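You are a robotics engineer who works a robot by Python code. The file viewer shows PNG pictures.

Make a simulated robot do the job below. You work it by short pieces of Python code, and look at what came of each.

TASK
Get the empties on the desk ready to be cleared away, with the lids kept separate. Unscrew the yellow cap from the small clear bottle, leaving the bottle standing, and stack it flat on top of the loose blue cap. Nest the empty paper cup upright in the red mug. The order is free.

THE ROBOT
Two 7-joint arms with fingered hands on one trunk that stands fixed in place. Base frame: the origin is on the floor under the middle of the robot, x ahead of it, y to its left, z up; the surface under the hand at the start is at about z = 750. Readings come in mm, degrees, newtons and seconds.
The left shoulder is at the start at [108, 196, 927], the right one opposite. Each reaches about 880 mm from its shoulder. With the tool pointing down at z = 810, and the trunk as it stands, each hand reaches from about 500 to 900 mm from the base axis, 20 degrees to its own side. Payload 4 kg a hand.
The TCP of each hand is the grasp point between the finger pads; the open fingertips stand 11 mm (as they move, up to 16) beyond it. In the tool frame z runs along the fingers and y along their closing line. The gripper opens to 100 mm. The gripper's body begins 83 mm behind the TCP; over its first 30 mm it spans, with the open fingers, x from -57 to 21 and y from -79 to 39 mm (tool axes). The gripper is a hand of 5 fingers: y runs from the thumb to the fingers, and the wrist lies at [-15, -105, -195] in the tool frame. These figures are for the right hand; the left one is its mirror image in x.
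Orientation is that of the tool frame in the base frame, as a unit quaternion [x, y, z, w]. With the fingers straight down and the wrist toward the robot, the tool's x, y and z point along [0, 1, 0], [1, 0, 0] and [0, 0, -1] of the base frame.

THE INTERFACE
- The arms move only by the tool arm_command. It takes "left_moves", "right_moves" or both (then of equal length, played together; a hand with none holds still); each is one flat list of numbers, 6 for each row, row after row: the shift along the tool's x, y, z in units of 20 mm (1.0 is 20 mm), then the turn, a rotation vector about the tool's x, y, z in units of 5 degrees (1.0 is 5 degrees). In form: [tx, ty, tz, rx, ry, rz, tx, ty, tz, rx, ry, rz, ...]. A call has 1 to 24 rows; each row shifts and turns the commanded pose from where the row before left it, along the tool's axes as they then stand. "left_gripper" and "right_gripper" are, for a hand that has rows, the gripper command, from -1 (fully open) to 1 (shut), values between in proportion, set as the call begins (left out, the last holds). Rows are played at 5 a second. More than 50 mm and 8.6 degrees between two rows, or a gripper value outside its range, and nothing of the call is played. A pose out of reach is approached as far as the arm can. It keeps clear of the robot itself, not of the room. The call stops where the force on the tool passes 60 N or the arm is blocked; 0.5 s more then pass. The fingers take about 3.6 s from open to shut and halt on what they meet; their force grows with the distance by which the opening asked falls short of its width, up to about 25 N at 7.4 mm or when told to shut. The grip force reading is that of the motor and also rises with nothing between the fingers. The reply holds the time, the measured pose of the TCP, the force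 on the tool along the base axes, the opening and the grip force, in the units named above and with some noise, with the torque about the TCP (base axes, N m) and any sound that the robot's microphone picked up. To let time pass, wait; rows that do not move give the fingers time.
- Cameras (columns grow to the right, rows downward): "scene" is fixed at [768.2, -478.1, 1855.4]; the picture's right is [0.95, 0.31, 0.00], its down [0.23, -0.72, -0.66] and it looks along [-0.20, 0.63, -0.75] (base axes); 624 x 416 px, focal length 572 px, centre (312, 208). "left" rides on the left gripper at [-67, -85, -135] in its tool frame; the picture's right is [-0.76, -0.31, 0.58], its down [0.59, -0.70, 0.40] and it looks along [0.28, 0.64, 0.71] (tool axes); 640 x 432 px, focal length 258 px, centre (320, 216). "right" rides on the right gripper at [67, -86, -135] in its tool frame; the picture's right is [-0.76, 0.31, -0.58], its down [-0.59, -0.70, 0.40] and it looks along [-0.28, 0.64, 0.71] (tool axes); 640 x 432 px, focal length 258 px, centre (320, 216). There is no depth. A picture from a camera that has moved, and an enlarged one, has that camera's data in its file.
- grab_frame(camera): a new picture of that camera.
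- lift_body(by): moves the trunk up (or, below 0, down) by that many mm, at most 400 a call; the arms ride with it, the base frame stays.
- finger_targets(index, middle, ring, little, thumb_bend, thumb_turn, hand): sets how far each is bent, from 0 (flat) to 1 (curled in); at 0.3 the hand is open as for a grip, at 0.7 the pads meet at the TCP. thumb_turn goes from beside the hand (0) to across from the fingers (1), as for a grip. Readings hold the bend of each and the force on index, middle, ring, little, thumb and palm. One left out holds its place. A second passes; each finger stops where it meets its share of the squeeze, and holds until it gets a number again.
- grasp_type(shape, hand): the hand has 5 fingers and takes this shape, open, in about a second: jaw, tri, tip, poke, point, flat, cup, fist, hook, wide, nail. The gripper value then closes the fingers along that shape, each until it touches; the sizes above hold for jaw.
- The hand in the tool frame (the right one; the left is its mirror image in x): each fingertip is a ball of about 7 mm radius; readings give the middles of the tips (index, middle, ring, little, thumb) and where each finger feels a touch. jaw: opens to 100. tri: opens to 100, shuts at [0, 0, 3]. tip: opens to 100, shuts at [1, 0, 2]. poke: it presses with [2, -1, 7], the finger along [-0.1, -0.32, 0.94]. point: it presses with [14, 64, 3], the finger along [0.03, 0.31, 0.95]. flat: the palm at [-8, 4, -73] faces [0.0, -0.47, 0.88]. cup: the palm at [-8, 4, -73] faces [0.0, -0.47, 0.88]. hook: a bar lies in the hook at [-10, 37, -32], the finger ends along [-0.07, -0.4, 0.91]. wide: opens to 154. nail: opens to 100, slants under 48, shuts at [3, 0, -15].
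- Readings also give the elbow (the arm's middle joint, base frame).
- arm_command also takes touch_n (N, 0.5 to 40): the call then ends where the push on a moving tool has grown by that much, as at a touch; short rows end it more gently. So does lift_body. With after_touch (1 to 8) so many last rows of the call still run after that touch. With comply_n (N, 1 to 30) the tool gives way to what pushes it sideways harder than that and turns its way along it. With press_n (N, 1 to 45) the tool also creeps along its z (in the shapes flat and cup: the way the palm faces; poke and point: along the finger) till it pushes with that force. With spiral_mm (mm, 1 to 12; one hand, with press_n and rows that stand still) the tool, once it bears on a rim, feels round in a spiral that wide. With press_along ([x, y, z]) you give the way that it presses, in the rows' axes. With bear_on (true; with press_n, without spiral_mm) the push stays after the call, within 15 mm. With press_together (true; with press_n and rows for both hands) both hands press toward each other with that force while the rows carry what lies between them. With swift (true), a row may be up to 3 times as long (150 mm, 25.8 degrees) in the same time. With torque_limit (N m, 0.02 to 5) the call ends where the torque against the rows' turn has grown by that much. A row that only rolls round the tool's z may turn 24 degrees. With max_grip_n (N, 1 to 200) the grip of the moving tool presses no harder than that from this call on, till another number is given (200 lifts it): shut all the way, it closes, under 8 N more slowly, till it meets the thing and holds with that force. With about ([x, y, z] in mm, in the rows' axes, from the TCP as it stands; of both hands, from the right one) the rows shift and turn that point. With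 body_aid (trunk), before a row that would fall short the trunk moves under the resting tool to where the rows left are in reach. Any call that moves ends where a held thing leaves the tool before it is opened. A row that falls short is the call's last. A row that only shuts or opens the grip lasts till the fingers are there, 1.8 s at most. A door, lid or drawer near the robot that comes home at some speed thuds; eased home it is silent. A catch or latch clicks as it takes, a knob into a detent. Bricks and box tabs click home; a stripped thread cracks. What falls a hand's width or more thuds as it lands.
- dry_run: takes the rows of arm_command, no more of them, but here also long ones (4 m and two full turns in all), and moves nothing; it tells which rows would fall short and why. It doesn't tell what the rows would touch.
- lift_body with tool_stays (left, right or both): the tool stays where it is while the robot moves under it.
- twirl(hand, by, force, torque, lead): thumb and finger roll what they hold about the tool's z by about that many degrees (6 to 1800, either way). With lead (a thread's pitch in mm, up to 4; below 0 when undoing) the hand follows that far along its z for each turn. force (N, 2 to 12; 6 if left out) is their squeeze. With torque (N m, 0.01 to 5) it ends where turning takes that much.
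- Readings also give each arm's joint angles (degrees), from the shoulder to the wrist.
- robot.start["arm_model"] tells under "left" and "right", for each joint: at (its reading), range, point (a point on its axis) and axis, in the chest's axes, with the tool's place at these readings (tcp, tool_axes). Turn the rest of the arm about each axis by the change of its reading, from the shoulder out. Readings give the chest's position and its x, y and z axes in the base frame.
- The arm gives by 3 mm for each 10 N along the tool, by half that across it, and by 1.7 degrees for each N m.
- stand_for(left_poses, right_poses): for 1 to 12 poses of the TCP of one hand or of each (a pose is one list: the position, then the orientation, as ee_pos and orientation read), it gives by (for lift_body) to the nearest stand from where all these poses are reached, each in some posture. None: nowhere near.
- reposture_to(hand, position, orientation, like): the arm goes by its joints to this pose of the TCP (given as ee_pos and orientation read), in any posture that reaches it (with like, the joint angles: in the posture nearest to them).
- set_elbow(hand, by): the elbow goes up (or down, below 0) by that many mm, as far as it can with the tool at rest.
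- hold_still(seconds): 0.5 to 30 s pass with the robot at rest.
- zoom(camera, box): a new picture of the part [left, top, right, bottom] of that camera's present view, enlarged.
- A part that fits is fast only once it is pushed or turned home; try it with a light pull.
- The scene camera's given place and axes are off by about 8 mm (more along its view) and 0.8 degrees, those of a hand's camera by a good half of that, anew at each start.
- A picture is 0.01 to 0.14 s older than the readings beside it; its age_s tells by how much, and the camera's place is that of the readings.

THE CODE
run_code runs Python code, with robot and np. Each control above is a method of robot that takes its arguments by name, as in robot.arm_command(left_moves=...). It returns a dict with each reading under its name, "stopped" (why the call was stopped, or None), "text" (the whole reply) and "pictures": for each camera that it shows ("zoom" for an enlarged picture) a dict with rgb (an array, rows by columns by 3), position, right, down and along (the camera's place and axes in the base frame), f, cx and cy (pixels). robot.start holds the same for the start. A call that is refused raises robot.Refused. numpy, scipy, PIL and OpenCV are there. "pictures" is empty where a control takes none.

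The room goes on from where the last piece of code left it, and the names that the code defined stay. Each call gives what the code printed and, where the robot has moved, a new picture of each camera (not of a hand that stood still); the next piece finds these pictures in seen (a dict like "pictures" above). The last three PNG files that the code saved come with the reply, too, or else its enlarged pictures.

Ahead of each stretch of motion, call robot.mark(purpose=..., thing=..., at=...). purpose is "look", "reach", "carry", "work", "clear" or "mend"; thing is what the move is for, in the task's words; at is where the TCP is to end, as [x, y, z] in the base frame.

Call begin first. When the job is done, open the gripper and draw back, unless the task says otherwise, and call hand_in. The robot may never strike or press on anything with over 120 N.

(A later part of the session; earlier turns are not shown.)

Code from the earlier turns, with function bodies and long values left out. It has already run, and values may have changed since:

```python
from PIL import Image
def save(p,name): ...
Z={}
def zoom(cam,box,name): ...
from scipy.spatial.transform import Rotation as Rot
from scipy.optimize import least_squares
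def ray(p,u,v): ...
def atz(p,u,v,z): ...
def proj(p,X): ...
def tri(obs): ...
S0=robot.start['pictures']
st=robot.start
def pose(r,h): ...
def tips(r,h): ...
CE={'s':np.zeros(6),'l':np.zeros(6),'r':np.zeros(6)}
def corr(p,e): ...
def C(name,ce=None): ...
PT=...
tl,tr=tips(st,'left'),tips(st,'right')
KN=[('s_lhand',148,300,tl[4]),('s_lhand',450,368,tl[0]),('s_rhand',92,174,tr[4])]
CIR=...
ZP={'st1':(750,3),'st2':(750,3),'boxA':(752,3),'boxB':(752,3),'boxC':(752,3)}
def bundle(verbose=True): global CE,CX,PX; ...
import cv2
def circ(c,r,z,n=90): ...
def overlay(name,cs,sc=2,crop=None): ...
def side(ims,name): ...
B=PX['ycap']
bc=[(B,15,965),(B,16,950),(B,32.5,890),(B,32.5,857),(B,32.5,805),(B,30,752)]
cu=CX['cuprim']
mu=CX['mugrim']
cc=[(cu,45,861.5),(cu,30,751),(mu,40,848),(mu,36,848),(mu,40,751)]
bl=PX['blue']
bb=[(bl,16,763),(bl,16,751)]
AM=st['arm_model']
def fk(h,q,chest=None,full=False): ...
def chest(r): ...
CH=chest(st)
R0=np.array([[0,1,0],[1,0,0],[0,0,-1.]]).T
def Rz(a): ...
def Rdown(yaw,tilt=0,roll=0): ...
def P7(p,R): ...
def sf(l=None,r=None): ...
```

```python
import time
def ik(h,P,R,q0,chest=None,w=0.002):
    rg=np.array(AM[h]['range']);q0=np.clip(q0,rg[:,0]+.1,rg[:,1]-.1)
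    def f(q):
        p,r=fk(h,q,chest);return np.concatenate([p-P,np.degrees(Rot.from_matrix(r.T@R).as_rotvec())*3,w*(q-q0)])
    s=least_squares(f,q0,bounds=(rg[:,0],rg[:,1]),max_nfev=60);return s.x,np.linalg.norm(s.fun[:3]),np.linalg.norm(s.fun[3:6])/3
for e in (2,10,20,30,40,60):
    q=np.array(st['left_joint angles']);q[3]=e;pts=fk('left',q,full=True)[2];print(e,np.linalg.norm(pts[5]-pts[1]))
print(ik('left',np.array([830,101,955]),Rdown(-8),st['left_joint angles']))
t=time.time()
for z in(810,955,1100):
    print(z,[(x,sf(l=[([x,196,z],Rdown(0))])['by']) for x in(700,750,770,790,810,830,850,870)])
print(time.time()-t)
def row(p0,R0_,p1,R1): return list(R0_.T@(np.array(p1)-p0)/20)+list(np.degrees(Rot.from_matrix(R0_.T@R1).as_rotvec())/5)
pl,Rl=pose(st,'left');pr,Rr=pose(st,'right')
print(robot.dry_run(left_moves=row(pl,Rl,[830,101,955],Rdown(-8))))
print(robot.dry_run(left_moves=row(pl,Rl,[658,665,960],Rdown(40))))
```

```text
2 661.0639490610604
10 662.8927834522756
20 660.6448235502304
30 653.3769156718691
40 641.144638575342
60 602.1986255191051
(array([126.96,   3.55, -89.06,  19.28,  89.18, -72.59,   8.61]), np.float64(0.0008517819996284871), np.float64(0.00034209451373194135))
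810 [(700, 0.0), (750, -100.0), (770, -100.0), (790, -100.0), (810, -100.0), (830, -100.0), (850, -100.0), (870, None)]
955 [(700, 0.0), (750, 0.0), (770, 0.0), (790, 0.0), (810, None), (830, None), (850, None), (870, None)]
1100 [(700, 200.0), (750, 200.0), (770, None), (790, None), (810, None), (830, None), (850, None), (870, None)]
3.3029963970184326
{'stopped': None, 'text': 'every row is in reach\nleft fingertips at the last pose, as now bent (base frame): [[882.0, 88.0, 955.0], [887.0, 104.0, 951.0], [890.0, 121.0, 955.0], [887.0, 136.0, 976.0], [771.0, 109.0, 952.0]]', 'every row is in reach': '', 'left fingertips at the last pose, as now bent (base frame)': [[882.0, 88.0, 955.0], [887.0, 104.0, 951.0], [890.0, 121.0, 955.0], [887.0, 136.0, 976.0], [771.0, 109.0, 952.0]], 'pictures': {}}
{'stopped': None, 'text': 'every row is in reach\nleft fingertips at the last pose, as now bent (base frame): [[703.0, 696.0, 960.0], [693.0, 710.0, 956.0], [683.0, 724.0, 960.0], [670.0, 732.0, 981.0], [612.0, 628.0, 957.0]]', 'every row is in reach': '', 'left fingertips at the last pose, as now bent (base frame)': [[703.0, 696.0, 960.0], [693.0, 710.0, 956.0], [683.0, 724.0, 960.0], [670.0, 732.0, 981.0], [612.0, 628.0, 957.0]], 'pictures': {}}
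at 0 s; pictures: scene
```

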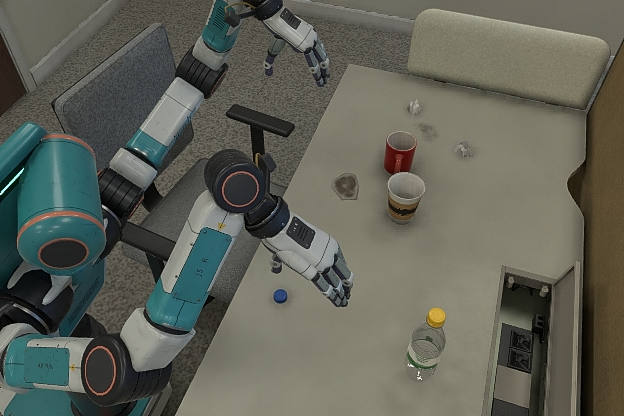

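```python
from scipy.spatial.transform import Slerp
from scipy.interpolate import PchipInterpolator
CMD={'left':(pl.copy(),Rl.copy()),'right':(pr.copy(),Rr.copy())}
LAST=[st]
def ang(Ra,Rb): return np.degrees(np.linalg.norm(Rot.from_matrix(Ra.T@Rb).as_rotvec()))
def path(start,wps,n=None,step=32,astep=6,ease=True):
    W=[start]+[(np.array(p,float),R) for p,R in wps]
    d=[max(np.linalg.norm(b[0]-a[0])/step,ang(a[1],b[1])/astep,1e-3) for a,b in zip(W,W[1:])]
    s=np.concatenate([[0],np.cumsum(d)])
    if n is None: n=min(24,int(np.ceil(s[-1]))+(2 if ease else 0))
    w=np.ones(n)
    if ease and n>=6: w[[0,-1]]=.4;w[[1,-2]]=.8
    elif ease and n>=3: w[[0,-1]]=.6
    t=np.clip(np.cumsum(w)/w.sum()*s[-1],0,s[-1])
    P=PchipInterpolator(s,np.array([x[0] for x in W]))(t)
    Rs=Slerp(s,Rot.from_matrix(np.array([x[1] for x in W])))(t).as_matrix()
    return list(zip(P,Rs))
def rows(start,ps):
    out=[];a=start
    for b in ps: out+=row(a[0],a[1],b[0],b[1]);a=b
    return [float(x) for x in out]
def show(r,hs=('left','right')):
    print('t',r['time_s'],'stopped',r['stopped'],'chest',r.get('chest position'))
    for h in hs:
        if h+'_ee_pos' not in r: continue
        p,R=pose(r,h)
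        print(h,'pos',p,'err',p-CMD[h][0],'aerr',np.degrees(Rot.from_matrix(R@CMD[h][1].T).as_rotvec()),'F',r[h+'_contact_force'],'T',r[h+'_wrist_torque'],'w',r[h+'_grip_width'],'gf',r[h+'_finger_force'],r[h+'_finger forces'])
        print('   q',r[h+'_joint angles'],'elbow',r[h+'_elbow'],'bend',r[h+'_bend']);print('   tips',r[h+'_fingertips'])
    for k in r:
        if not k.startswith(('left_','right_')) and k not in('stopped','text','time_s','pictures','chest position','chest axes','trunk travel left (down, up)'): print('  >>',k,r[k])
def play(left=None,right=None,dry=False,quiet=False,**kw):
    a={}
    if left is not None: a['left_moves']=rows(CMD['left'],left)
    if right is not None: a['right_moves']=rows(CMD['right'],right)
    if dry: print(robot.dry_run(**a)['text']);return
    r=robot.arm_command(**a,**kw);LAST.append(r)
    for h,ps in(('left',left),('right',right)):
        if ps is not None: CMD[h]=(np.array(ps[-1][0],float),ps[-1][1].copy())
    if not quiet or r['stopped']: show(r,[h for h,ps in(('left',left),('right',right)) if ps is not None])
    if r['stopped']:
        for h,ps in(('left',left),('right',right)):
            if ps is not None: CMD[h]=pose(r,h)
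    return r
Z['s_all']=S0['scene']
print('edge',atz(C('s_all'),349,64,751),atz(C('s_all'),176,415,751))
cup=CX['cuprim'][:3]
pre=np.array([cup[0]-3,cup[1]-2,915]);Rc=Rdown(30)
ps=path(CMD['left'],[([650,484,1005],Rdown(22)),(pre,Rc)])
play(left=ps,dry=True)
robot.mark(purpose='reach',thing='empty paper cup',at=[float(cup[0]),float(cup[1]),853.])
r=robot.grasp_type(shape='tri',hand='left');show(r,['left'])
r=play(left=ps,left_gripper=-1)
```

```text
edge [ 401.34 1087.7   751.  ] [ 399.55 -145.93  751.  ]
every row is in reach
left fingertips at the last pose, as now bent (base frame): [[751.0, 517.0, 915.0], [744.0, 532.0, 911.0], [736.0, 548.0, 915.0], [724.0, 558.0, 936.0], [650.0, 465.0, 912.0]]
t 0.9 stopped None chest [90.4, 0.4, 932.7]
left pos [ 443.7  443.4 1149.8] err [ 0.1  0.1 -0.2] aerr [-0.08  0.08  0.  ] F [-0.6, 0.5, -1.0] T [0.01, -0.01, -0.01] w 99.6 gf 0.1 [0.1, 0.0, 0.0, 0.0, 0.1, 0.0]
   q [165.1, 67.0, -85.0, 80.1, 94.2, -115.2, 14.3] elbow [193.5, 501.1, 1063.9] bend [0.31, 0.3, 0.91, 0.92, 0.29, 0.98]
   tips [[-7.7, 54.9, 0.2], [9.3, 57.2, 3.6], [23.8, -15.3, -34.6], [34.7, -14.3, -41.4], [0.0, -57.9, 3.4]]
t 4.9 stopped None chest [90.3, -0.4, 933.5]
left pos [701.7 493.7 915.4] err [ 0.18 -0.19  0.4 ] aerr [-0.2   0.11 -0.16] F [0.5, -0.1, -0.3] T [0.02, 0.02, 0.0] w 99.6 gf 0.0 [0.0, 0.1, 0.0, 0.1, 0.0, 0.0]
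   q [130.6, 57.8, -94.9, 66.3, 73.0, -79.1, 37.1] elbow [299.7, 471.0, 1011.1] bend [0.31, 0.3, 0.94, 0.95, 0.29, 0.98]
   tips [[-7.7, 54.9, 0.2], [9.3, 57.2, 3.6], [23.5, -15.2, -40.7], [34.6, -16.2, -48.4], [0.0, -57.9, 3.4]]
  >> left joints allow a turn about the tool's z of [60.0, -70.0]
at 5 s; pictures: scene, left
```

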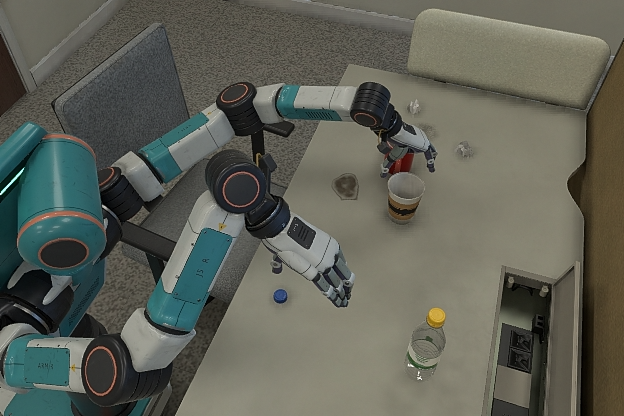

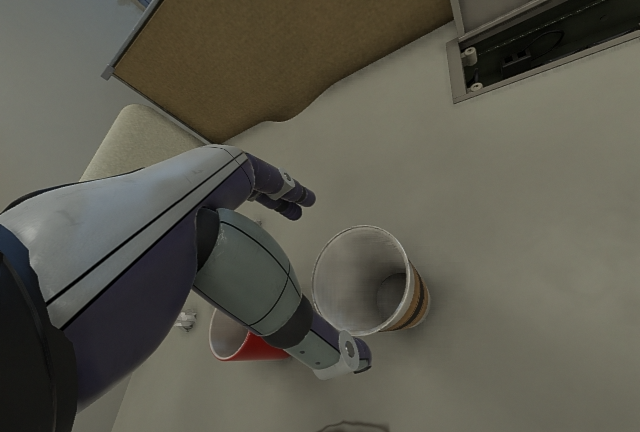

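```python
def zoom(cam,box,name):
    r=robot.zoom(camera=cam,box=box);p=r['pictures']['zoom'];Z[name]=p;save(p,name+'.png');return p
zoom('left',[280,215,470,343],'l_cup2');zoom('left',[195,298,302,370],'l_mug2');zoom('left',[420,35,527,107],'l_box2')
print('box',[proj(C('l_box2'),PX[k]) for k in('boxA','boxB','pin1','pin2')])
```

```text
box [array([213.84, 401.49]), array([164.33,  39.08]), array([344.95, 300.63]), array([305.68,  83.88])]
at 5 s; pictures: l_cup2.png, l_mug2.png, l_box2.png
```

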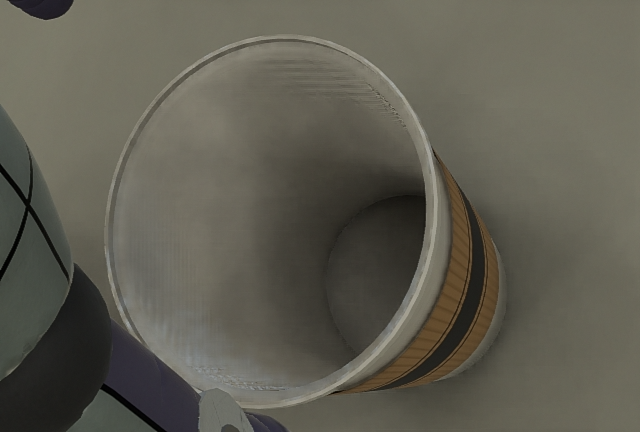

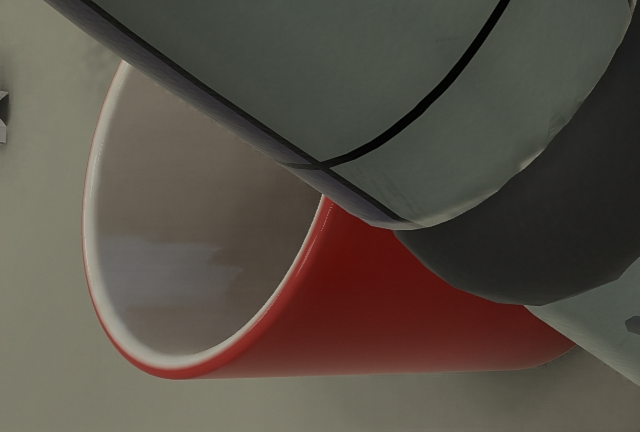

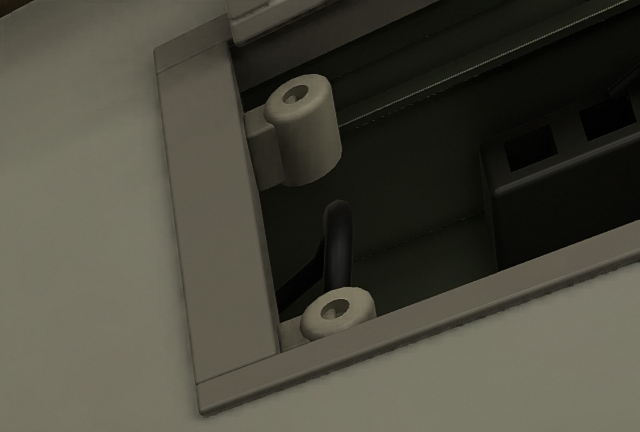

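```python
zoom('scene',[355,138,459,207],'s_lhand2');print(proj(C('s_lhand2'),tips(LAST[-1],'left')))
cu=CX['cuprim'];mu=CX['mugrim']
side([overlay('l_cup2',[(cu,cu[3],cu[2]),(cu,30,751)],1),overlay('l_mug2',[(mu,mu[3],mu[2])],1)],'o1.png')
```

```text
[[460.53 189.89]
 [450.   165.27]
 [277.8   81.54]
 [269.2   47.61]
 [175.35 220.46]]
at 5 s; pictures: s_lhand2.png, o1.png
```

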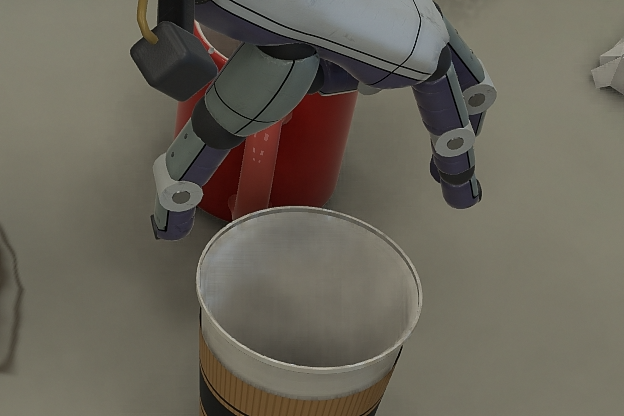

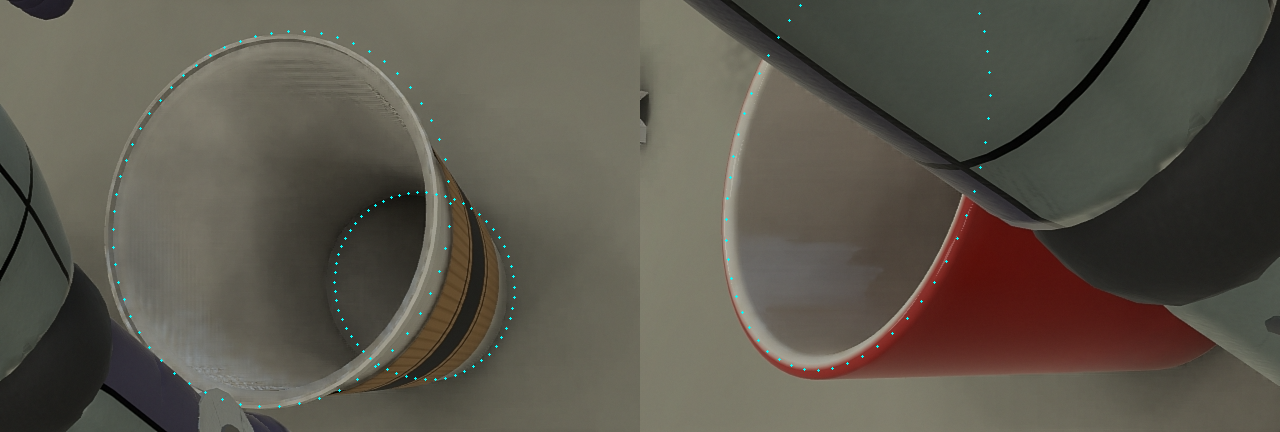

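```python
PT['boxA'].append(('l_box2',200,414));PT['boxB'].append(('l_box2',153,50));PT['pin1'].append(('l_box2',335,309));PT['pin2'].append(('l_box2',295,94))
CIR['cuprim']['obs'].append(('l_cup2',[(105,235),(130,135),(200,61),(288,35),(375,66),(425,135),(440,210),(415,303),(355,374),(265,407),(125,327)]))
CIR['mugrim']['obs'].append(('l_mug2',[(122,64),(96,140),(86,225),(99,305),(135,356),(180,368),(230,347),(285,285),(326,198)]))
t2=tips(LAST[-1],'left');KN+=[('s_lhand2',461,191,t2[0]),('s_lhand2',174,222,t2[4])]
bundle(False)
zoom('left',[250,165,410,385],'l_tips')
def tipov(name,r,h,sc=1,rad=7):
    p=C(name);im=cv2.resize(np.asarray(p['rgb']).astype(np.uint8),None,fx=sc,fy=sc,interpolation=cv2.INTER_CUBIC)
    for X in tips(r,h):
        d=X-p['position'];d/=np.linalg.norm(d);a=np.cross(d,[.3,.5,.8]);a/=np.linalg.norm(a);b=np.cross(d,a)
        for t in np.linspace(0,6.28,30):
            u,v=proj(p,X+rad*(a*np.cos(t)+b*np.sin(t)));cv2.circle(im,(int(u*sc),int(v*sc)),1,(0,255,255),-1)
    return im
cu=CX['cuprim']
side([tipov('l_tips',LAST[-1],'left',2)[:,300:1000],overlay('l_cup2',[(cu,cu[3],cu[2]),(cu,30,751)],2,crop=[80,0,530,432])],'o1.png')
```

```text
cost 15.574752935764643 table 749.3089610502277 1.8270394647252075
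{'s': array([ 5.67, -1.3 ,  0.48,  0.07,  0.2 , -0.88]), 'l': array([ 2.97,  1.08, -0.97, -0.27, -0.6 , -0.46]), 'r': array([ 1.25, -0.58,  3.04, -0.15,  0.31,  0.03])}
boxA [965.93 422.8  750.92] [1.51 1.49 1.8 ]
pin1 [992.68 394.27 741.42] [1.59 1.51 1.85]
pin2 [1070.69  394.42  741.27] [1.76 1.62 1.92]
boxB [1099.51  423.26  750.95] [2.43 1.67 1.98]
boxC [965.64 -57.75 751.29] [3.12 2.38 2.1 ]
pin3 [1065.1   -21.61  745.38] [5.16 2.86 4.15]
pin4 [991.1  -21.97 737.85] [4.34 2.72 4.02]
st1 [584.91 513.94 749.31] [1.43 1.96 1.91]
st2 [545.48 499.21 750.24] [1.38 1.88 2.19]
blue [499.65 169.8  763.23] [1.43 1.6  1.68]
ycap [830.13 102.31 964.05] [1.52 1.61 2.33]
cuprim [703.66 496.97 861.15  45.18] [1.02 1.33 1.56 0.22]
mugrim [656.36 666.4  847.12  38.14] [1.04 1.5  1.69 0.3 ]
at 5 s; pictures: l_tips.png, o1.png
```

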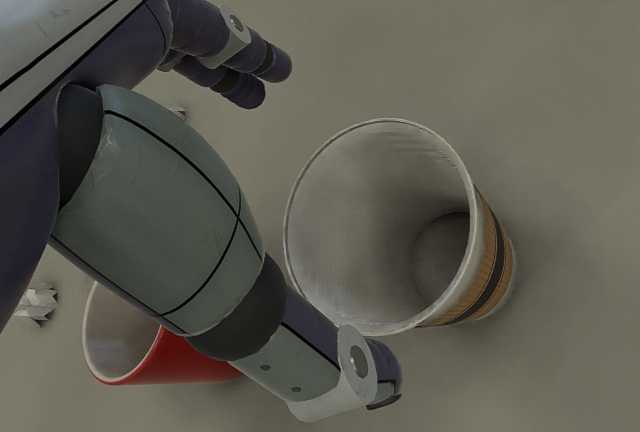

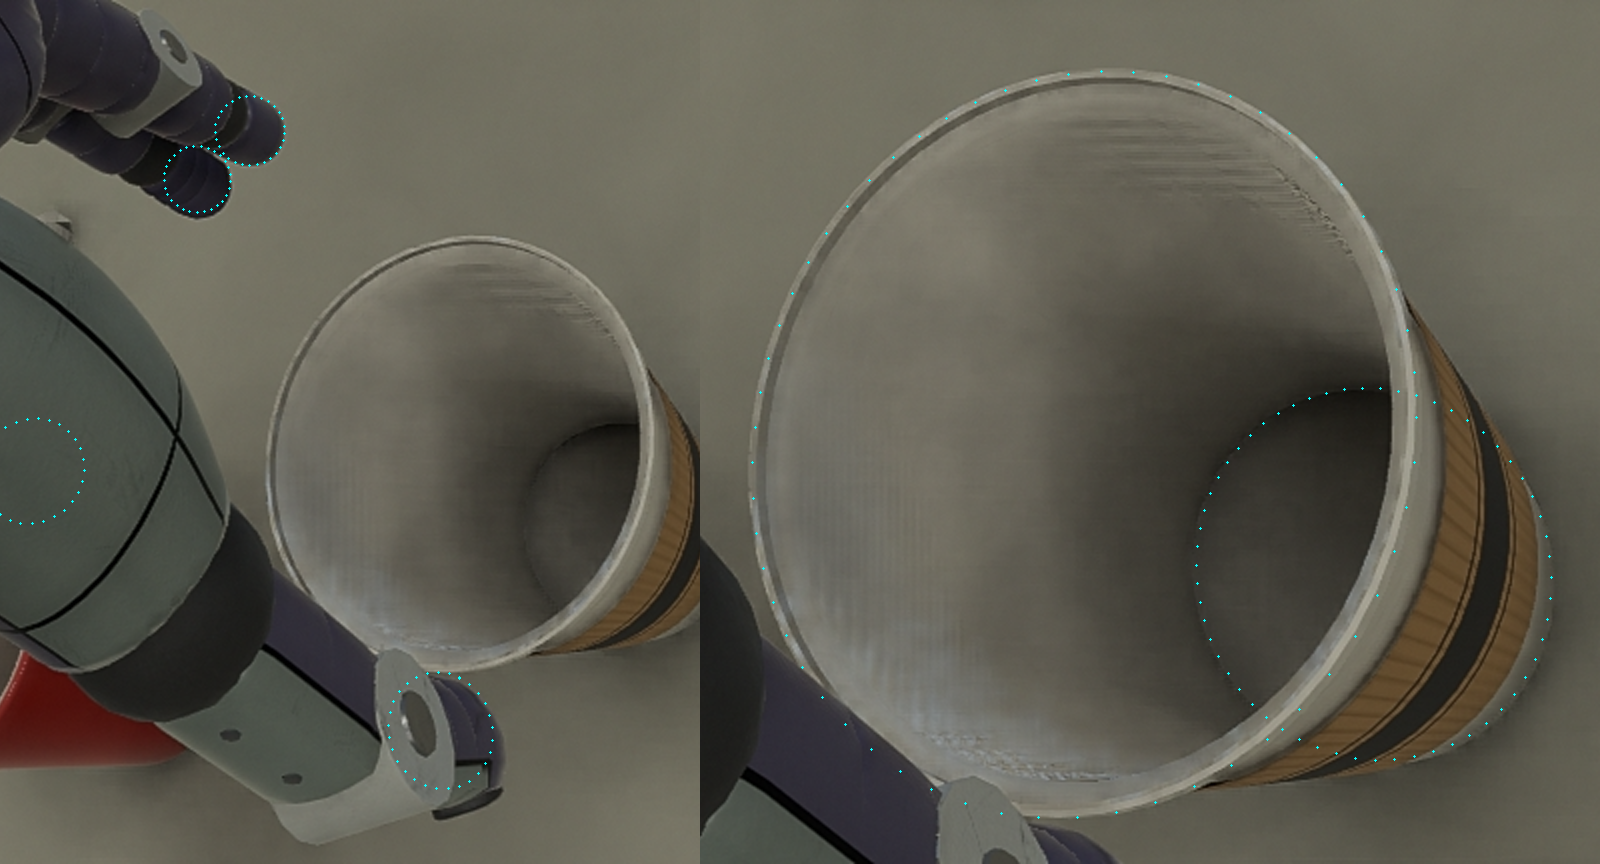

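```python
cup=CX['cuprim'][:3].copy();mug=CX['mugrim'][:3].copy()
g=cup+Rc[:,1]*0.8-Rc[:,0]*0.4;g[2]=853.5
robot.mark(purpose='reach',thing='empty paper cup',at=[float(x) for x in g])
r=play(left=path(CMD['left'],[(g+[0,0,25],Rc),(g,Rc)],n=6),quiet=True)
show(r,['left'])
if not r['stopped'] and abs(r['left_contact_force'][2])<2 and max(r['left_finger forces'])<0.6:
    r=play(left=[CMD['left']],left_gripper=1,max_grip_n=4)
    print(r['text'])
zoom('scene',[355,150,459,225],'s_t');
```

```text
t 6.6 stopped None chest [89.9, -0.2, 933.6]
left pos [704.1 499.4 853.3] err [-0.45  2.38 -0.2 ] aerr [-0.2   0.11 -0.16] F [-0.4, -0.5, 0.1] T [-0.01, 0.01, -0.02] w 99.6 gf 0.1 [0.0, 0.1, 0.0, 0.0, 0.0, 0.1]
   q [124.2, 60.8, -94.8, 70.4, 71.0, -73.4, 40.6] elbow [292.3, 479.9, 978.1] bend [0.31, 0.3, 0.94, 0.95, 0.29, 0.98]
   tips [[-7.7, 54.9, 0.2], [9.3, 57.2, 3.6], [23.5, -15.2, -40.7], [34.6, -16.2, -48.4], [0.0, -57.9, 3.4]]
  >> left joints allow a turn about the tool's z of [70.0, -80.0]
t 12.1 stopped None chest [89.4, -0.9, 933.1]
left pos [702.6 498.8 853.9] err [-1.95  1.78  0.4 ] aerr [-0.2   0.11 -0.16] F [0.1, -0.4, 0.1] T [0.0, -0.03, 0.04] w 7.2 gf 0.0 [0.0, 0.1, 0.0, 0.0, 0.0, 0.0]
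   q [124.2, 60.7, -94.8, 70.1, 71.0, -73.4, 40.4] elbow [295.9, 480.5, 981.2] bend [0.54, 0.71, 0.94, 0.96, 0.71, 1.0]
   tips [[-8.0, 27.6, 4.3], [7.6, 3.8, 3.8], [23.4, -17.0, -41.3], [33.3, -16.0, -47.6], [-0.7, -4.6, 3.3]]
  >> left joints allow a turn about the tool's z of [70.0, -80.0]
time_s: 12.1
left_ee_pos: [702.6, 498.8, 853.9]
left_orientation: [0.501, 0.865, -0.002, 0.0]
left_contact_force: [0.1, -0.4, 0.1]
left_mean force: [0.01, -0.04, 0.0]
left_wrist_torque: [0.0, -0.03, 0.04]
left_grip_width: 7.2
left_finger_force: 0.0
left_shape: tri
left_bend: [0.54, 0.71, 0.94, 0.96, 0.71, 1.0]
left_finger forces: [0.0, 0.1, 0.0, 0.0, 0.0, 0.0]
left_fingertips: [[-8.0, 27.6, 4.3], [7.6, 3.8, 3.8], [23.4, -17.0, -41.3], [33.3, -16.0, -47.6], [-0.7, -4.6, 3.3]]
left_joint angles: [124.2, 60.7, -94.8, 70.1, 71.0, -73.4, 40.4]
left_elbow: [295.9, 480.5, 981.2]
right_ee_pos: [624.9, 5.5, 1118.9]
right_orientation: [0.707, 0.707, -0.001, 0.0]
right_contact_force: [0.0, 0.7, 0.0]
right_mean force: [-0.02, 0.11, -0.04]
right_wrist_torque: [0.0, 0.02, -0.03]
right_grip_width: 100.0
right_finger_force: 0.1
right_shape: jaw
right_bend: [0.3, 0.3, 0.3, 0.3, 0.3, 0.98]
right_finger forces: [0.0, 0.0, 0.1, 0.1, 0.0, 0.0]
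right_fingertips: [[6.2, 55.2, 0.3], [-10.5, 57.3, 3.8], [-27.7, 57.2, -0.3], [-42.3, 53.0, -21.8], [0.0, -58.0, 3.2]]
right_joint angles: [131.6, 5.2, -51.6, 62.6, 59.1, -115.0, 46.0]
right_elbow: [414.2, -203.8, 1083.6]
left joints allow a turn about the tool's z of: [70.0, -80.0]
trunk travel left (down, up): [-129.0, 618.0]
chest position: [89.4, -0.9, 933.1]
chest axes: [[0.9547, -0.0003, -0.2976], [0.0002, 1.0, -0.0002], [0.2976, 0.0001, 0.9547]]
at 12 s; pictures: scene, left, s_t.png
```

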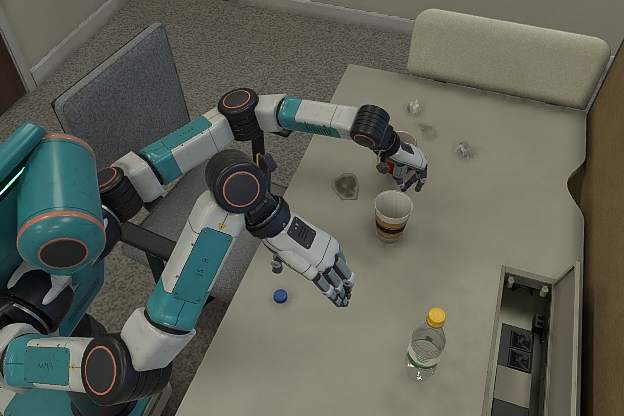

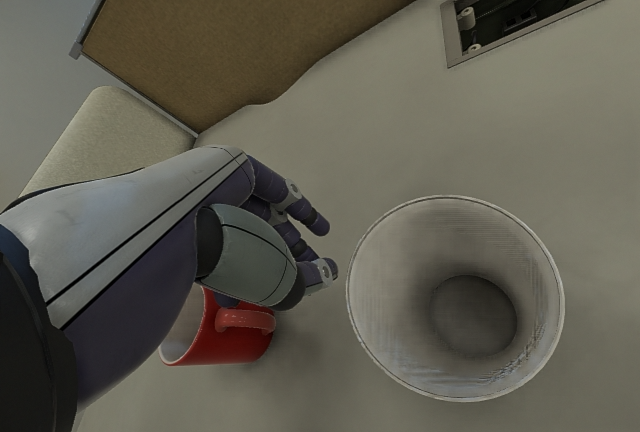

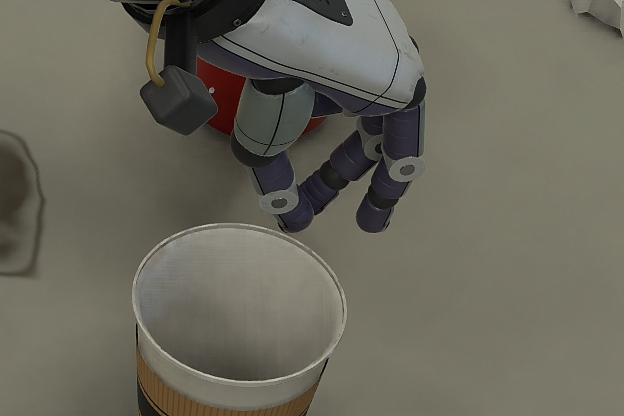

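```python
for r in LAST: 
    p,R=fk('left',r['left_joint angles']);print(r['time_s'],p,r['left_ee_pos'],fk('right',r['right_joint angles'])[0],r['right_ee_pos'], r['pictures']['left']['position']-pose(r,'left')[1]@[-67,-85,-135] if 'left' in r['pictures'] else None)
zoom('left',[295,190,615,406],'l_cup3');zoom('scene',[341,182,445,251],'s_cup3');zoom('left',[145,275,295,376],'l_mug3')
def fitc(obs,x0,fixr=None,fixz=None):
    def f(c):
        e=[np.linalg.norm(atz(C(n),u,v,c[2])[:2]-c[:2])-c[3] for n,pts in obs for u,v in pts]
        if fixr: e.append(10*(c[3]-fixr))
        if fixz: e.append(10*(c[2]-fixz))
        return e
    s=least_squares(f,x0);return s.x,np.std(s.fun)
Z['l_now']=seen['left']
o=[('l_now',[(346,285),(440,195),(565,305),(468,402),(372,225),(530,232),(540,370),(385,372)]),('s_t',[(132,292),(228,223),(347,310),(250,384)])]
c,e=fitc(o,[690,430,861,45]);print(c,e,Rc.T@(c[:3]-CMD['left'][0]))
print(fitc(o[:1],[690,430,861,45],45.2),fitc(o[1:],[690,430,861,45],None,861))
```

```text
0.0 [ 443.12  443.5  1150.76] [443.6, 443.3, 1150.0] [ 624.79    4.06 1120.81] [624.7, 3.5, 1118.7] [ 442.49  443.38 1149.6 ]
4.9 [700.59 493.5  915.53] [701.7, 493.7, 915.4] [ 624.84    4.34 1120.  ] [626.5, 4.6, 1119.4] None
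6.6 [704.15 497.47 854.88] [704.1, 499.4, 853.3] [ 624.84    4.34 1120.  ] [625.0, 5.1, 1119.0] None
12.1 [704.5  498.54 855.06] [702.6, 498.8, 853.9] [ 625.72    4.74 1120.86] [624.9, 5.5, 1118.9] None
[689.19 426.86 863.08  44.82] 0.4286428733285475 [-53.08 -48.38  -9.58]
(array([689.82, 427.18, 861.71,  45.2 ]), np.float64(0.24324377659899557)) (array([688.37, 428.61, 861.  ,  45.16]), np.float64(0.06140411099947065))
at 12 s; pictures: l_cup3.png, s_cup3.png, l_mug3.png
```

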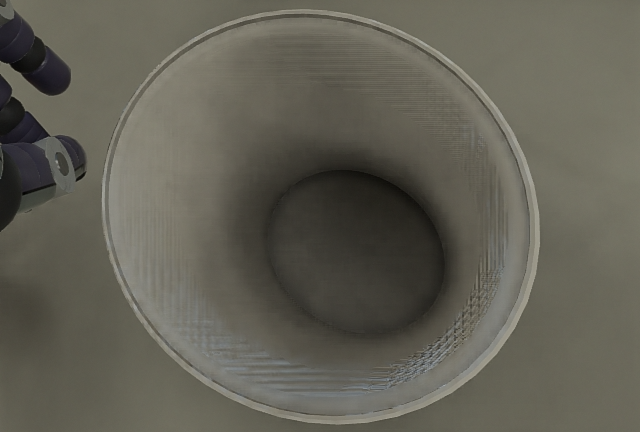

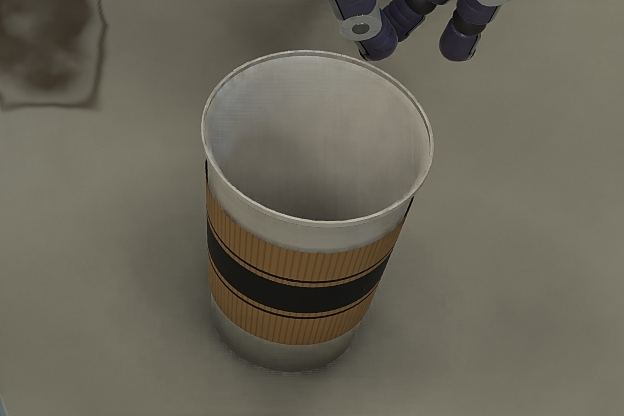

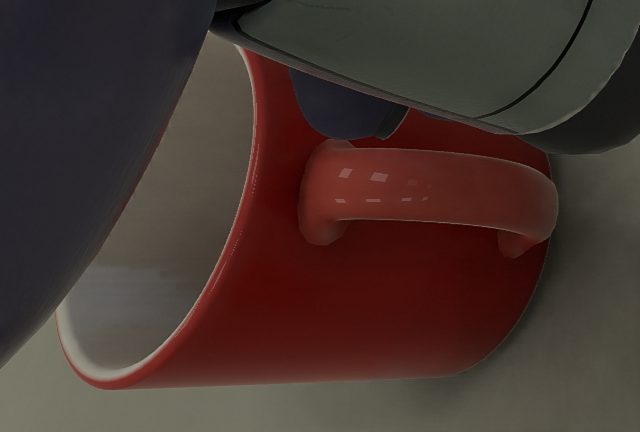

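```python
cup=np.array([689.2,428.0,861.3])
g=cup+Rc[:,1]*1.3-Rc[:,0]*5.0;g[2]=852.5
robot.mark(purpose='mend',thing='empty paper cup',at=[float(x) for x in g])
p0=CMD['left'][0]
r=play(left=path(CMD['left'],[(p0+[0,-1,32],Rc),(g+[0,0,42],Rc)],n=7),quiet=True,max_grip_n=3)
r=robot.grasp_type(shape='jaw',hand='left');LAST.append(r);show(r,['left'])
zoom('left',[265,205,485,353],'l_cup4');zoom('scene',[341,165,445,245],'s_cup4')
side([overlay('l_cup4',[(cup,45.2,861.3),(cup,30,750)],1),overlay('s_cup4',[(cup,45.2,861.3),(cup,30,750)],1)],'o1.png')
```

```text
t 15.1 stopped None chest [89.6, -0.9, 933.0]
left pos [692.  424.3 894.3] err [-0.83 -0.02 -0.2 ] aerr [-0.2   0.11 -0.16] F [0.1, -0.6, 0.6] T [0.01, -0.03, -0.01] w 99.3 gf 0.1 [0.0, 0.0, 0.0, 0.0, 0.0, 0.0]
   q [128.9, 58.6, -94.4, 80.2, 70.2, -82.1, 50.2] elbow [299.5, 473.3, 1000.6] bend [0.34, 0.34, 0.35, 0.4, 0.3, 1.0]
   tips [[-6.4, 52.6, 0.3], [10.8, 50.7, 5.2], [29.6, 48.7, 3.0], [44.0, 45.7, -17.0], [-0.1, -54.4, 4.3]]
at 15 s; pictures: scene, left, l_cup4.png, s_cup4.png, o1.png
```

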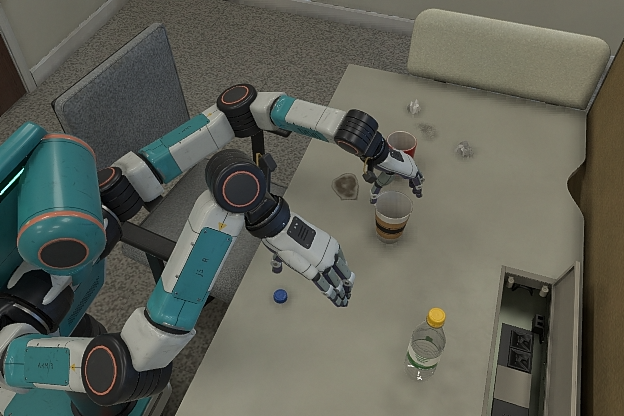

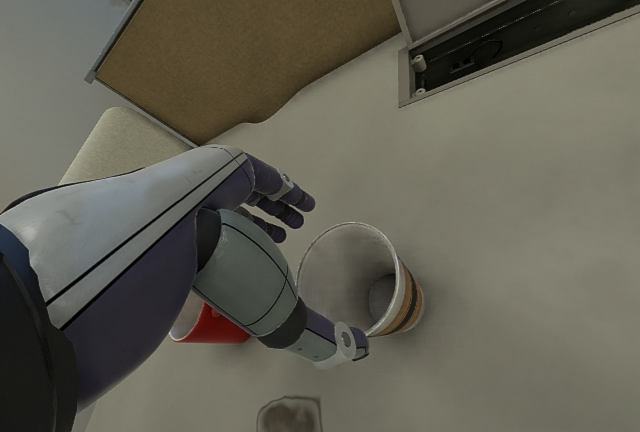

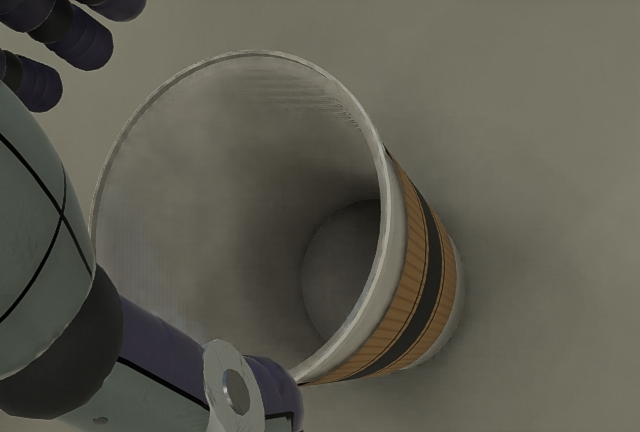

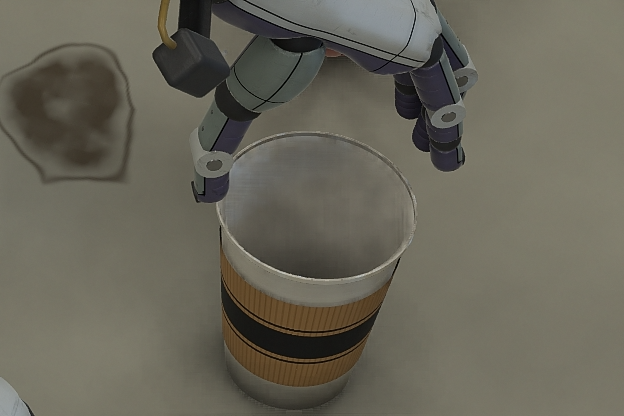

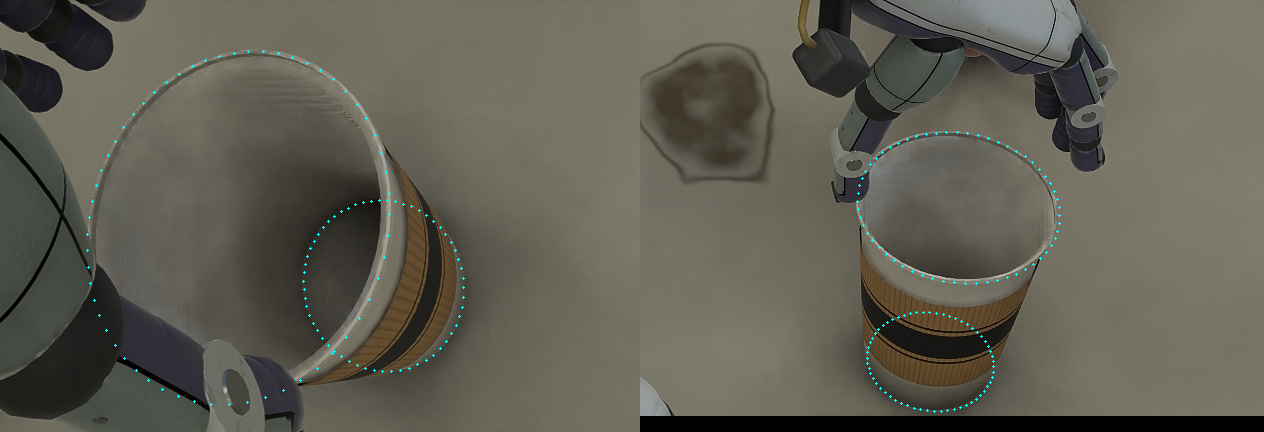

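```python
r=robot.grab_frame(camera='left');print(r['text'])
d=robot.dry_run(left_moves=[0]*6);print(d['text'])
T=np.array(d['left fingertips at the last pose, as now bent (base frame)']);print((T-CMD['left'][0])@Rc)
zoom('left',[250,165,410,385],'l_tips')
side([tipov('l_tips',LAST[-1],'left',2)[:,300:1000],tipov('s_cup4',LAST[-1],'left',2)[:,300:1100]],'o1.png')
def intool(name,u,v,x,h='left'):
    o,d=ray(C(name),u,v);p,R=CMD[h];o=R.T@(o-p);d=R.T@d;return o+d*(x-o[0])/d[0]
print('thumb IP',intool('l_cup4',235,391,-9),intool('s_cup4',214,164,-9),'index PIP',intool('s_cup4',448,116,-16))
```

```text
taken
every row is in reach
left fingertips at the last pose, as now bent (base frame): [[740.0, 446.0, 895.0], [730.0, 460.0, 890.0], [719.0, 474.0, 892.0], [709.0, 486.0, 912.0], [644.0, 398.0, 891.0]]
[[ -4.81  51.69  -0.5 ]
 [ 12.31  50.03   4.5 ]
 [ 29.94  47.51   2.5 ]
 [ 45.33  44.85 -17.5 ]
 [  1.62 -55.44   3.5 ]]
thumb IP [ -9.   -56.94 -20.03] [ -9.   -59.11 -21.81] index PIP [-16.    41.06 -38.83]
at 15 s; pictures: scene, l_tips.png, o1.png
```

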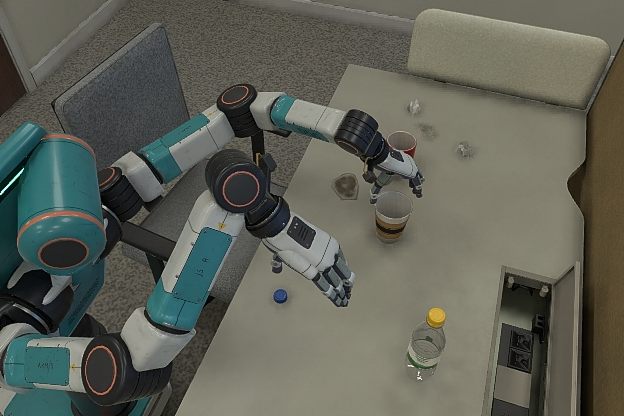

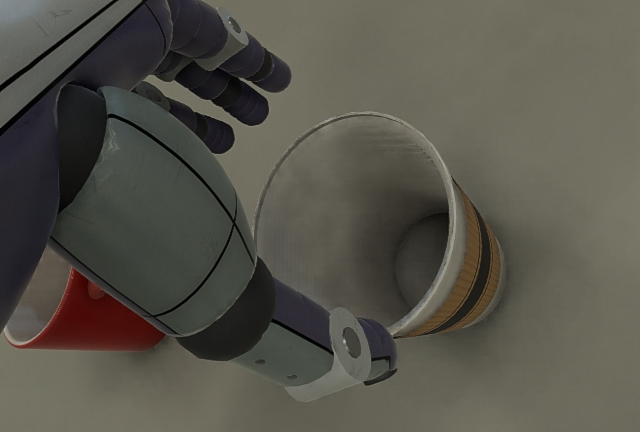

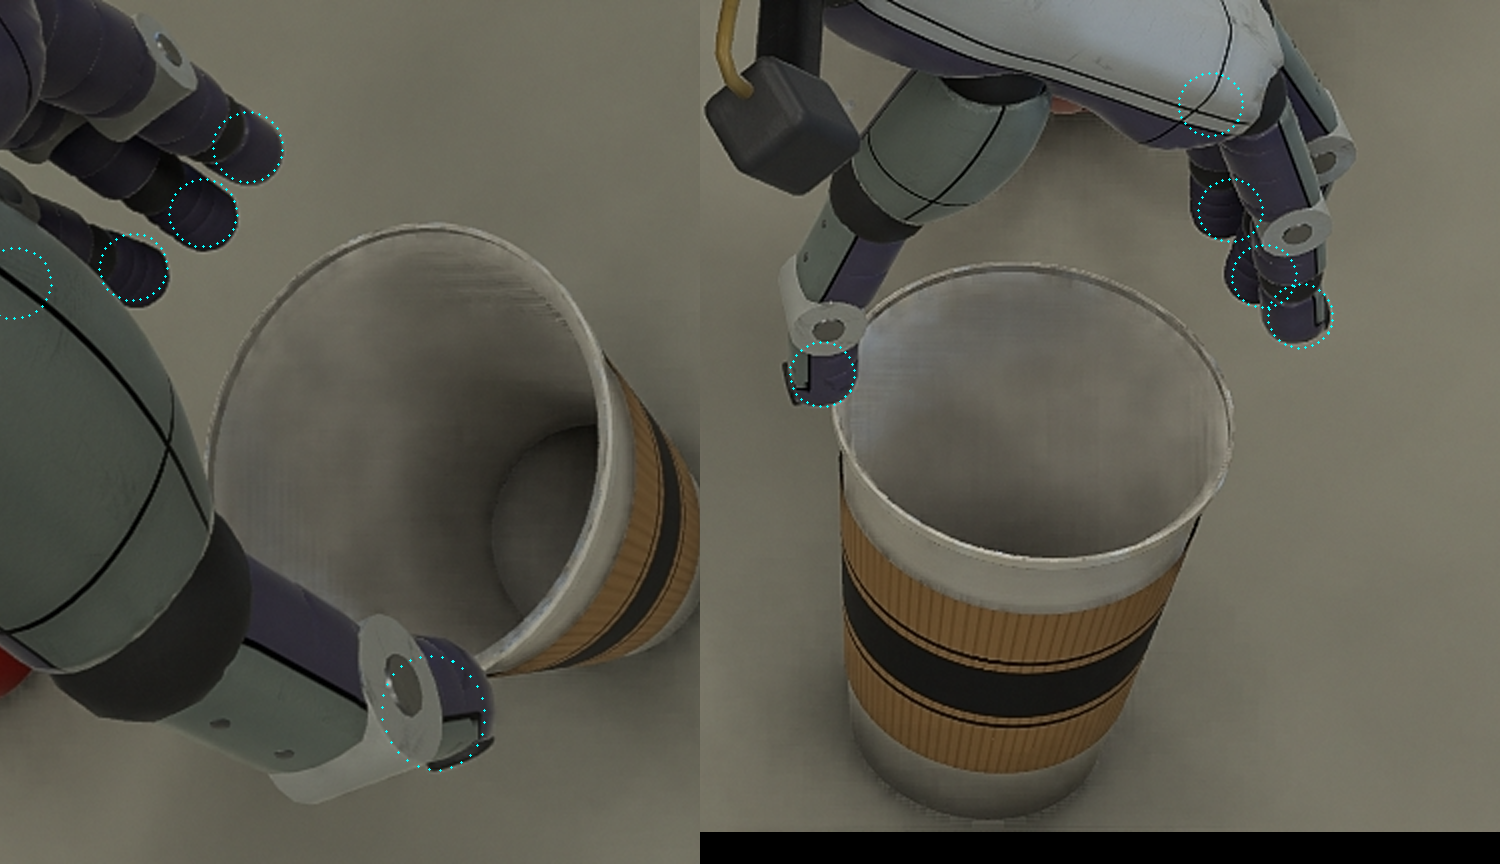

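```python
r=play(left=path(CMD['left'],[(g+[0,0,28],Rc)],n=2),left_gripper=-1)
T=np.array(r['left_fingertips']);clear=np.linalg.norm(T[:,:2]-[5,-1.3],axis=1)-52.2;print(clear)
if clear.min()>2.5:
    r=play(left=path(CMD['left'],[(g,Rc)],n=4))
    zoom('left',[225,165,465,385],'l_cup5');zoom('scene',[341,170,445,245],'s_cup5')
```

```text
t 16.0 stopped None chest [88.7, 0.1, 933.2]
left pos [690.3 425.  881.1] err [-2.53  0.68  0.6 ] aerr [-0.2   0.11 -0.16] F [-0.8, 0.6, 0.5] T [0.03, 0.0, 0.01] w 99.3 gf 0.1 [0.0, 0.0, 0.0, 0.0, 0.0, 0.1]
   q [128.7, 59.2, -96.3, 81.2, 70.2, -80.3, 51.4] elbow [298.0, 473.0, 998.9] bend [0.3, 0.3, 0.3, 0.31, 0.28, 0.98]
   tips [[-6.3, 55.9, -0.1], [11.4, 57.1, 3.2], [27.2, 57.6, 0.2], [42.9, 53.1, -20.4], [-0.1, -57.7, 2.2]]
  >> left joints allow a turn about the tool's z of [90.0, -90.0]
[ 6.11  6.55 10.74 14.1   4.43]
t 17.1 stopped None chest [90.0, -1.3, 932.8]
left pos [692.2 426.1 852.6] err [-0.63  1.78  0.1 ] aerr [-0.04  0.16 -0.16] F [-1.1, -0.1, -0.8] T [0.0, 0.04, -0.02] w 99.3 gf 0.1 [0.1, 0.1, 0.0, 0.0, 0.1, 0.0]
   q [125.8, 60.4, -96.5, 83.2, 68.6, -77.9, 53.3] elbow [296.3, 479.0, 986.7] bend [0.3, 0.3, 0.3, 0.31, 0.28, 0.98]
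   tips [[-6.3, 55.9, -0.1], [11.4, 57.1, 3.2], [26.7, 57.6, 0.3], [42.9, 53.1, -20.4], [-0.1, -57.7, 2.2]]
  >> left joints allow a turn about the tool's z of [90.0, -90.0]
at 17 s; pictures: scene, left, l_cup5.png, s_cup5.png
```

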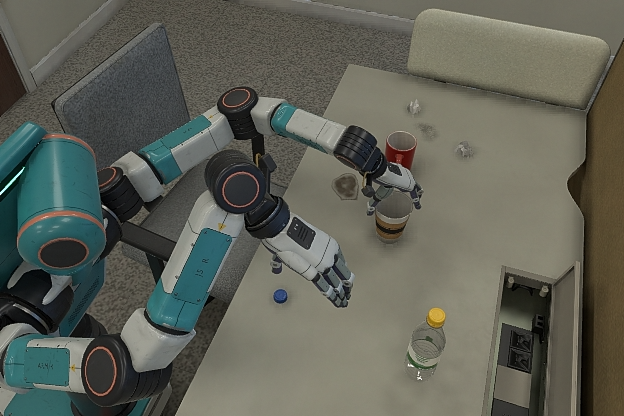

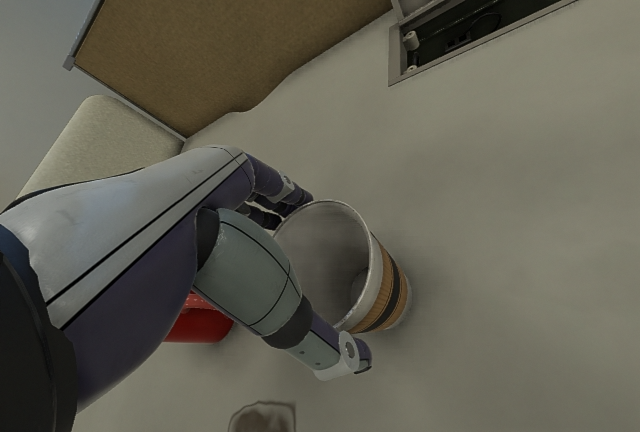

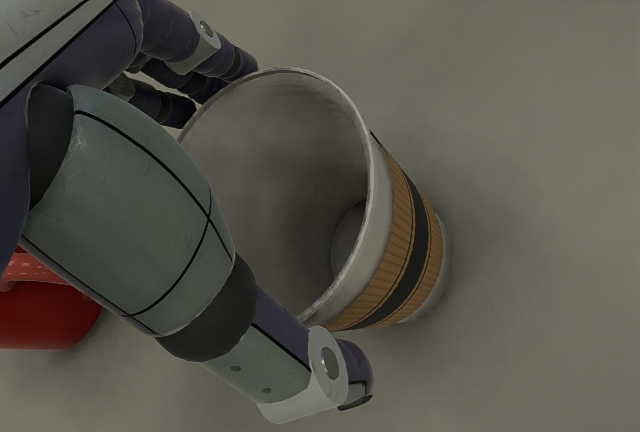

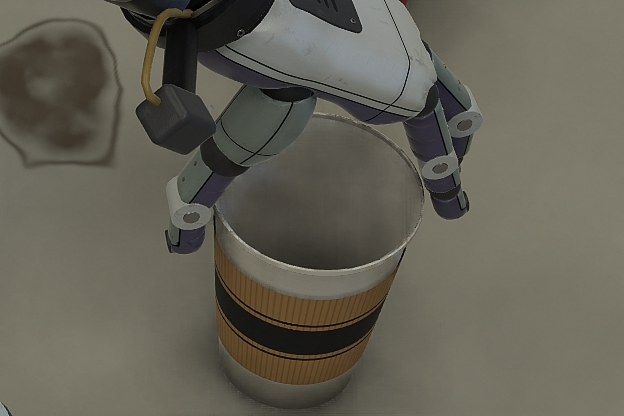

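```python
CAMT=np.array([-67,-85.4,-135])
for n in ['l_cup2','l_mug2','l_box2','l_cup3','l_mug3','l_now','l_cup4','l_tips','l_cup5']: print(n,Z[n]['position']-Rc@CAMT)
print(CMD['left'][0])
o=[('l_cup5',[(178,139),(205,103),(240,77),(285,67),(330,81),(358,110),(372,145),(376,195),(366,245),(345,290),(318,322)]),('s_cup5',[(213,205),(240,247),(290,271),(335,274),(385,258),(415,228),(425,195),(410,155),(370,124),(325,113)])]
for c,e in (fitc(o,[690,430,861,45]),fitc(o[:1],[690,430,861,45],45.2),fitc(o[:1],[690,430,861,45],45.2,861.3),fitc(o[1:],[690,430,861,45],None,861.3)):
    print(c,e,Rc.T@(c[:3]-(Z['l_cup5']['position']-Rc@CAMT)))
```

```text
l_cup2 [699.56 494.32 915.5 ]
l_mug2 [699.56 494.32 915.5 ]
l_box2 [699.56 494.32 915.5 ]
l_cup3 [704.06 498.72 855.  ]
l_mug3 [704.06 498.72 855.  ]
l_now [704.06 498.72 855.  ]
l_cup4 [690.66 425.02 894.2 ]
l_tips [690.66 425.02 894.2 ]
l_cup5 [692.76 425.22 852.2 ]
[692.83 424.32 852.5 ]
[688.08 425.73 864.    45.65] 0.7763282108769515 [  2.78  -3.8  -11.8 ]
[688.53 425.04 864.02  45.2 ] 0.4380095239654333 [  1.96  -3.75 -11.82]
[690.16 426.53 861.32  45.25] 0.6092566168797316 [ 2.43 -1.59 -9.12]
[687.69 428.54 861.3   45.9 ] 0.8687861652532977 [ 5.4  -2.73 -9.1 ]
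at 17 s; pictures: none, as the robot has not moved
```

```python
r=robot.finger_targets(hand='left',index=0.37,middle=0.372,ring=0.42,thumb_bend=0.352);LAST.append(r);show(r,['left']);print(r['text'])
zoom('left',[225,165,465,385],'l_cup6');zoom('scene',[341,170,445,245],'s_cup6');
```

```text
t 18.4 stopped None chest [89.8, -1.3, 932.8]
left pos [692.  426.1 853.1] err [-0.83  1.78  0.6 ] aerr [-0.2   0.11 -0.16] F [0.5, 0.9, 0.5] T [-0.01, 0.01, 0.04] w 88.2 gf 0.6 [0.5, 0.0, 0.0, 0.1, 0.4, 0.0]
   q [125.8, 60.4, -96.5, 83.2, 68.7, -77.9, 53.2] elbow [296.3, 479.0, 986.7] bend [0.35, 0.33, 0.32, 0.31, 0.33, 0.98]
   tips [[-5.1, 49.9, 2.0], [11.2, 53.0, 5.2], [27.6, 55.5, 0.1], [42.9, 53.1, -20.4], [-1.5, -52.7, 3.7]]
time_s: 18.4
left_ee_pos: [692.0, 426.1, 853.1]
left_orientation: [0.501, 0.865, -0.002, 0.0]
left_contact_force: [0.5, 0.9, 0.5]
left_mean force: [0.27, -0.24, 0.2]
left_wrist_torque: [-0.01, 0.01, 0.04]
left_grip_width: 88.2
left_finger_force: 0.6
left_shape: fingers
left_bend: [0.35, 0.33, 0.32, 0.31, 0.33, 0.98]
left_finger forces: [0.5, 0.0, 0.0, 0.1, 0.4, 0.0]
left_fingertips: [[-5.1, 49.9, 2.0], [11.2, 53.0, 5.2], [27.6, 55.5, 0.1], [42.9, 53.1, -20.4], [-1.5, -52.7, 3.7]]
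left_touch: [[-6.2, 40.4, -8.5], -, -, -, [1.0, -45.9, 1.6]]
left_joint angles: [125.8, 60.4, -96.5, 83.2, 68.7, -77.9, 53.2]
left_elbow: [296.3, 479.0, 986.7]
right_ee_pos: [624.1, 5.2, 1119.8]
right_orientation: [0.707, 0.707, -0.001, 0.0]
right_contact_force: [0.1, -0.5, 0.9]
right_mean force: [0.23, 0.03, -0.03]
right_wrist_torque: [-0.01, -0.02, -0.01]
right_grip_width: 100.0
right_finger_force: 0.1
right_shape: jaw
right_bend: [0.3, 0.3, 0.3, 0.3, 0.3, 0.98]
right_finger forces: [0.0, 0.0, 0.1, 0.0, 0.0, 0.0]
right_fingertips: [[6.2, 55.2, 0.3], [-10.5, 57.3, 3.8], [-27.7, 57.2, -0.3], [-42.3, 53.0, -21.8], [0.0, -58.0, 3.2]]
right_joint angles: [131.4, 5.3, -51.5, 63.0, 59.1, -115.2, 46.2]
right_elbow: [417.7, -199.7, 1081.3]
trunk travel left (down, up): [-129.0, 618.0]
chest position: [89.8, -1.3, 932.8]
chest axes: [[0.9547, -0.0003, -0.2975], [0.0002, 1.0, -0.0001], [0.2975, 0.0001, 0.9547]]
at 18 s; pictures: scene, left, l_cup6.png, s_cup6.png
```

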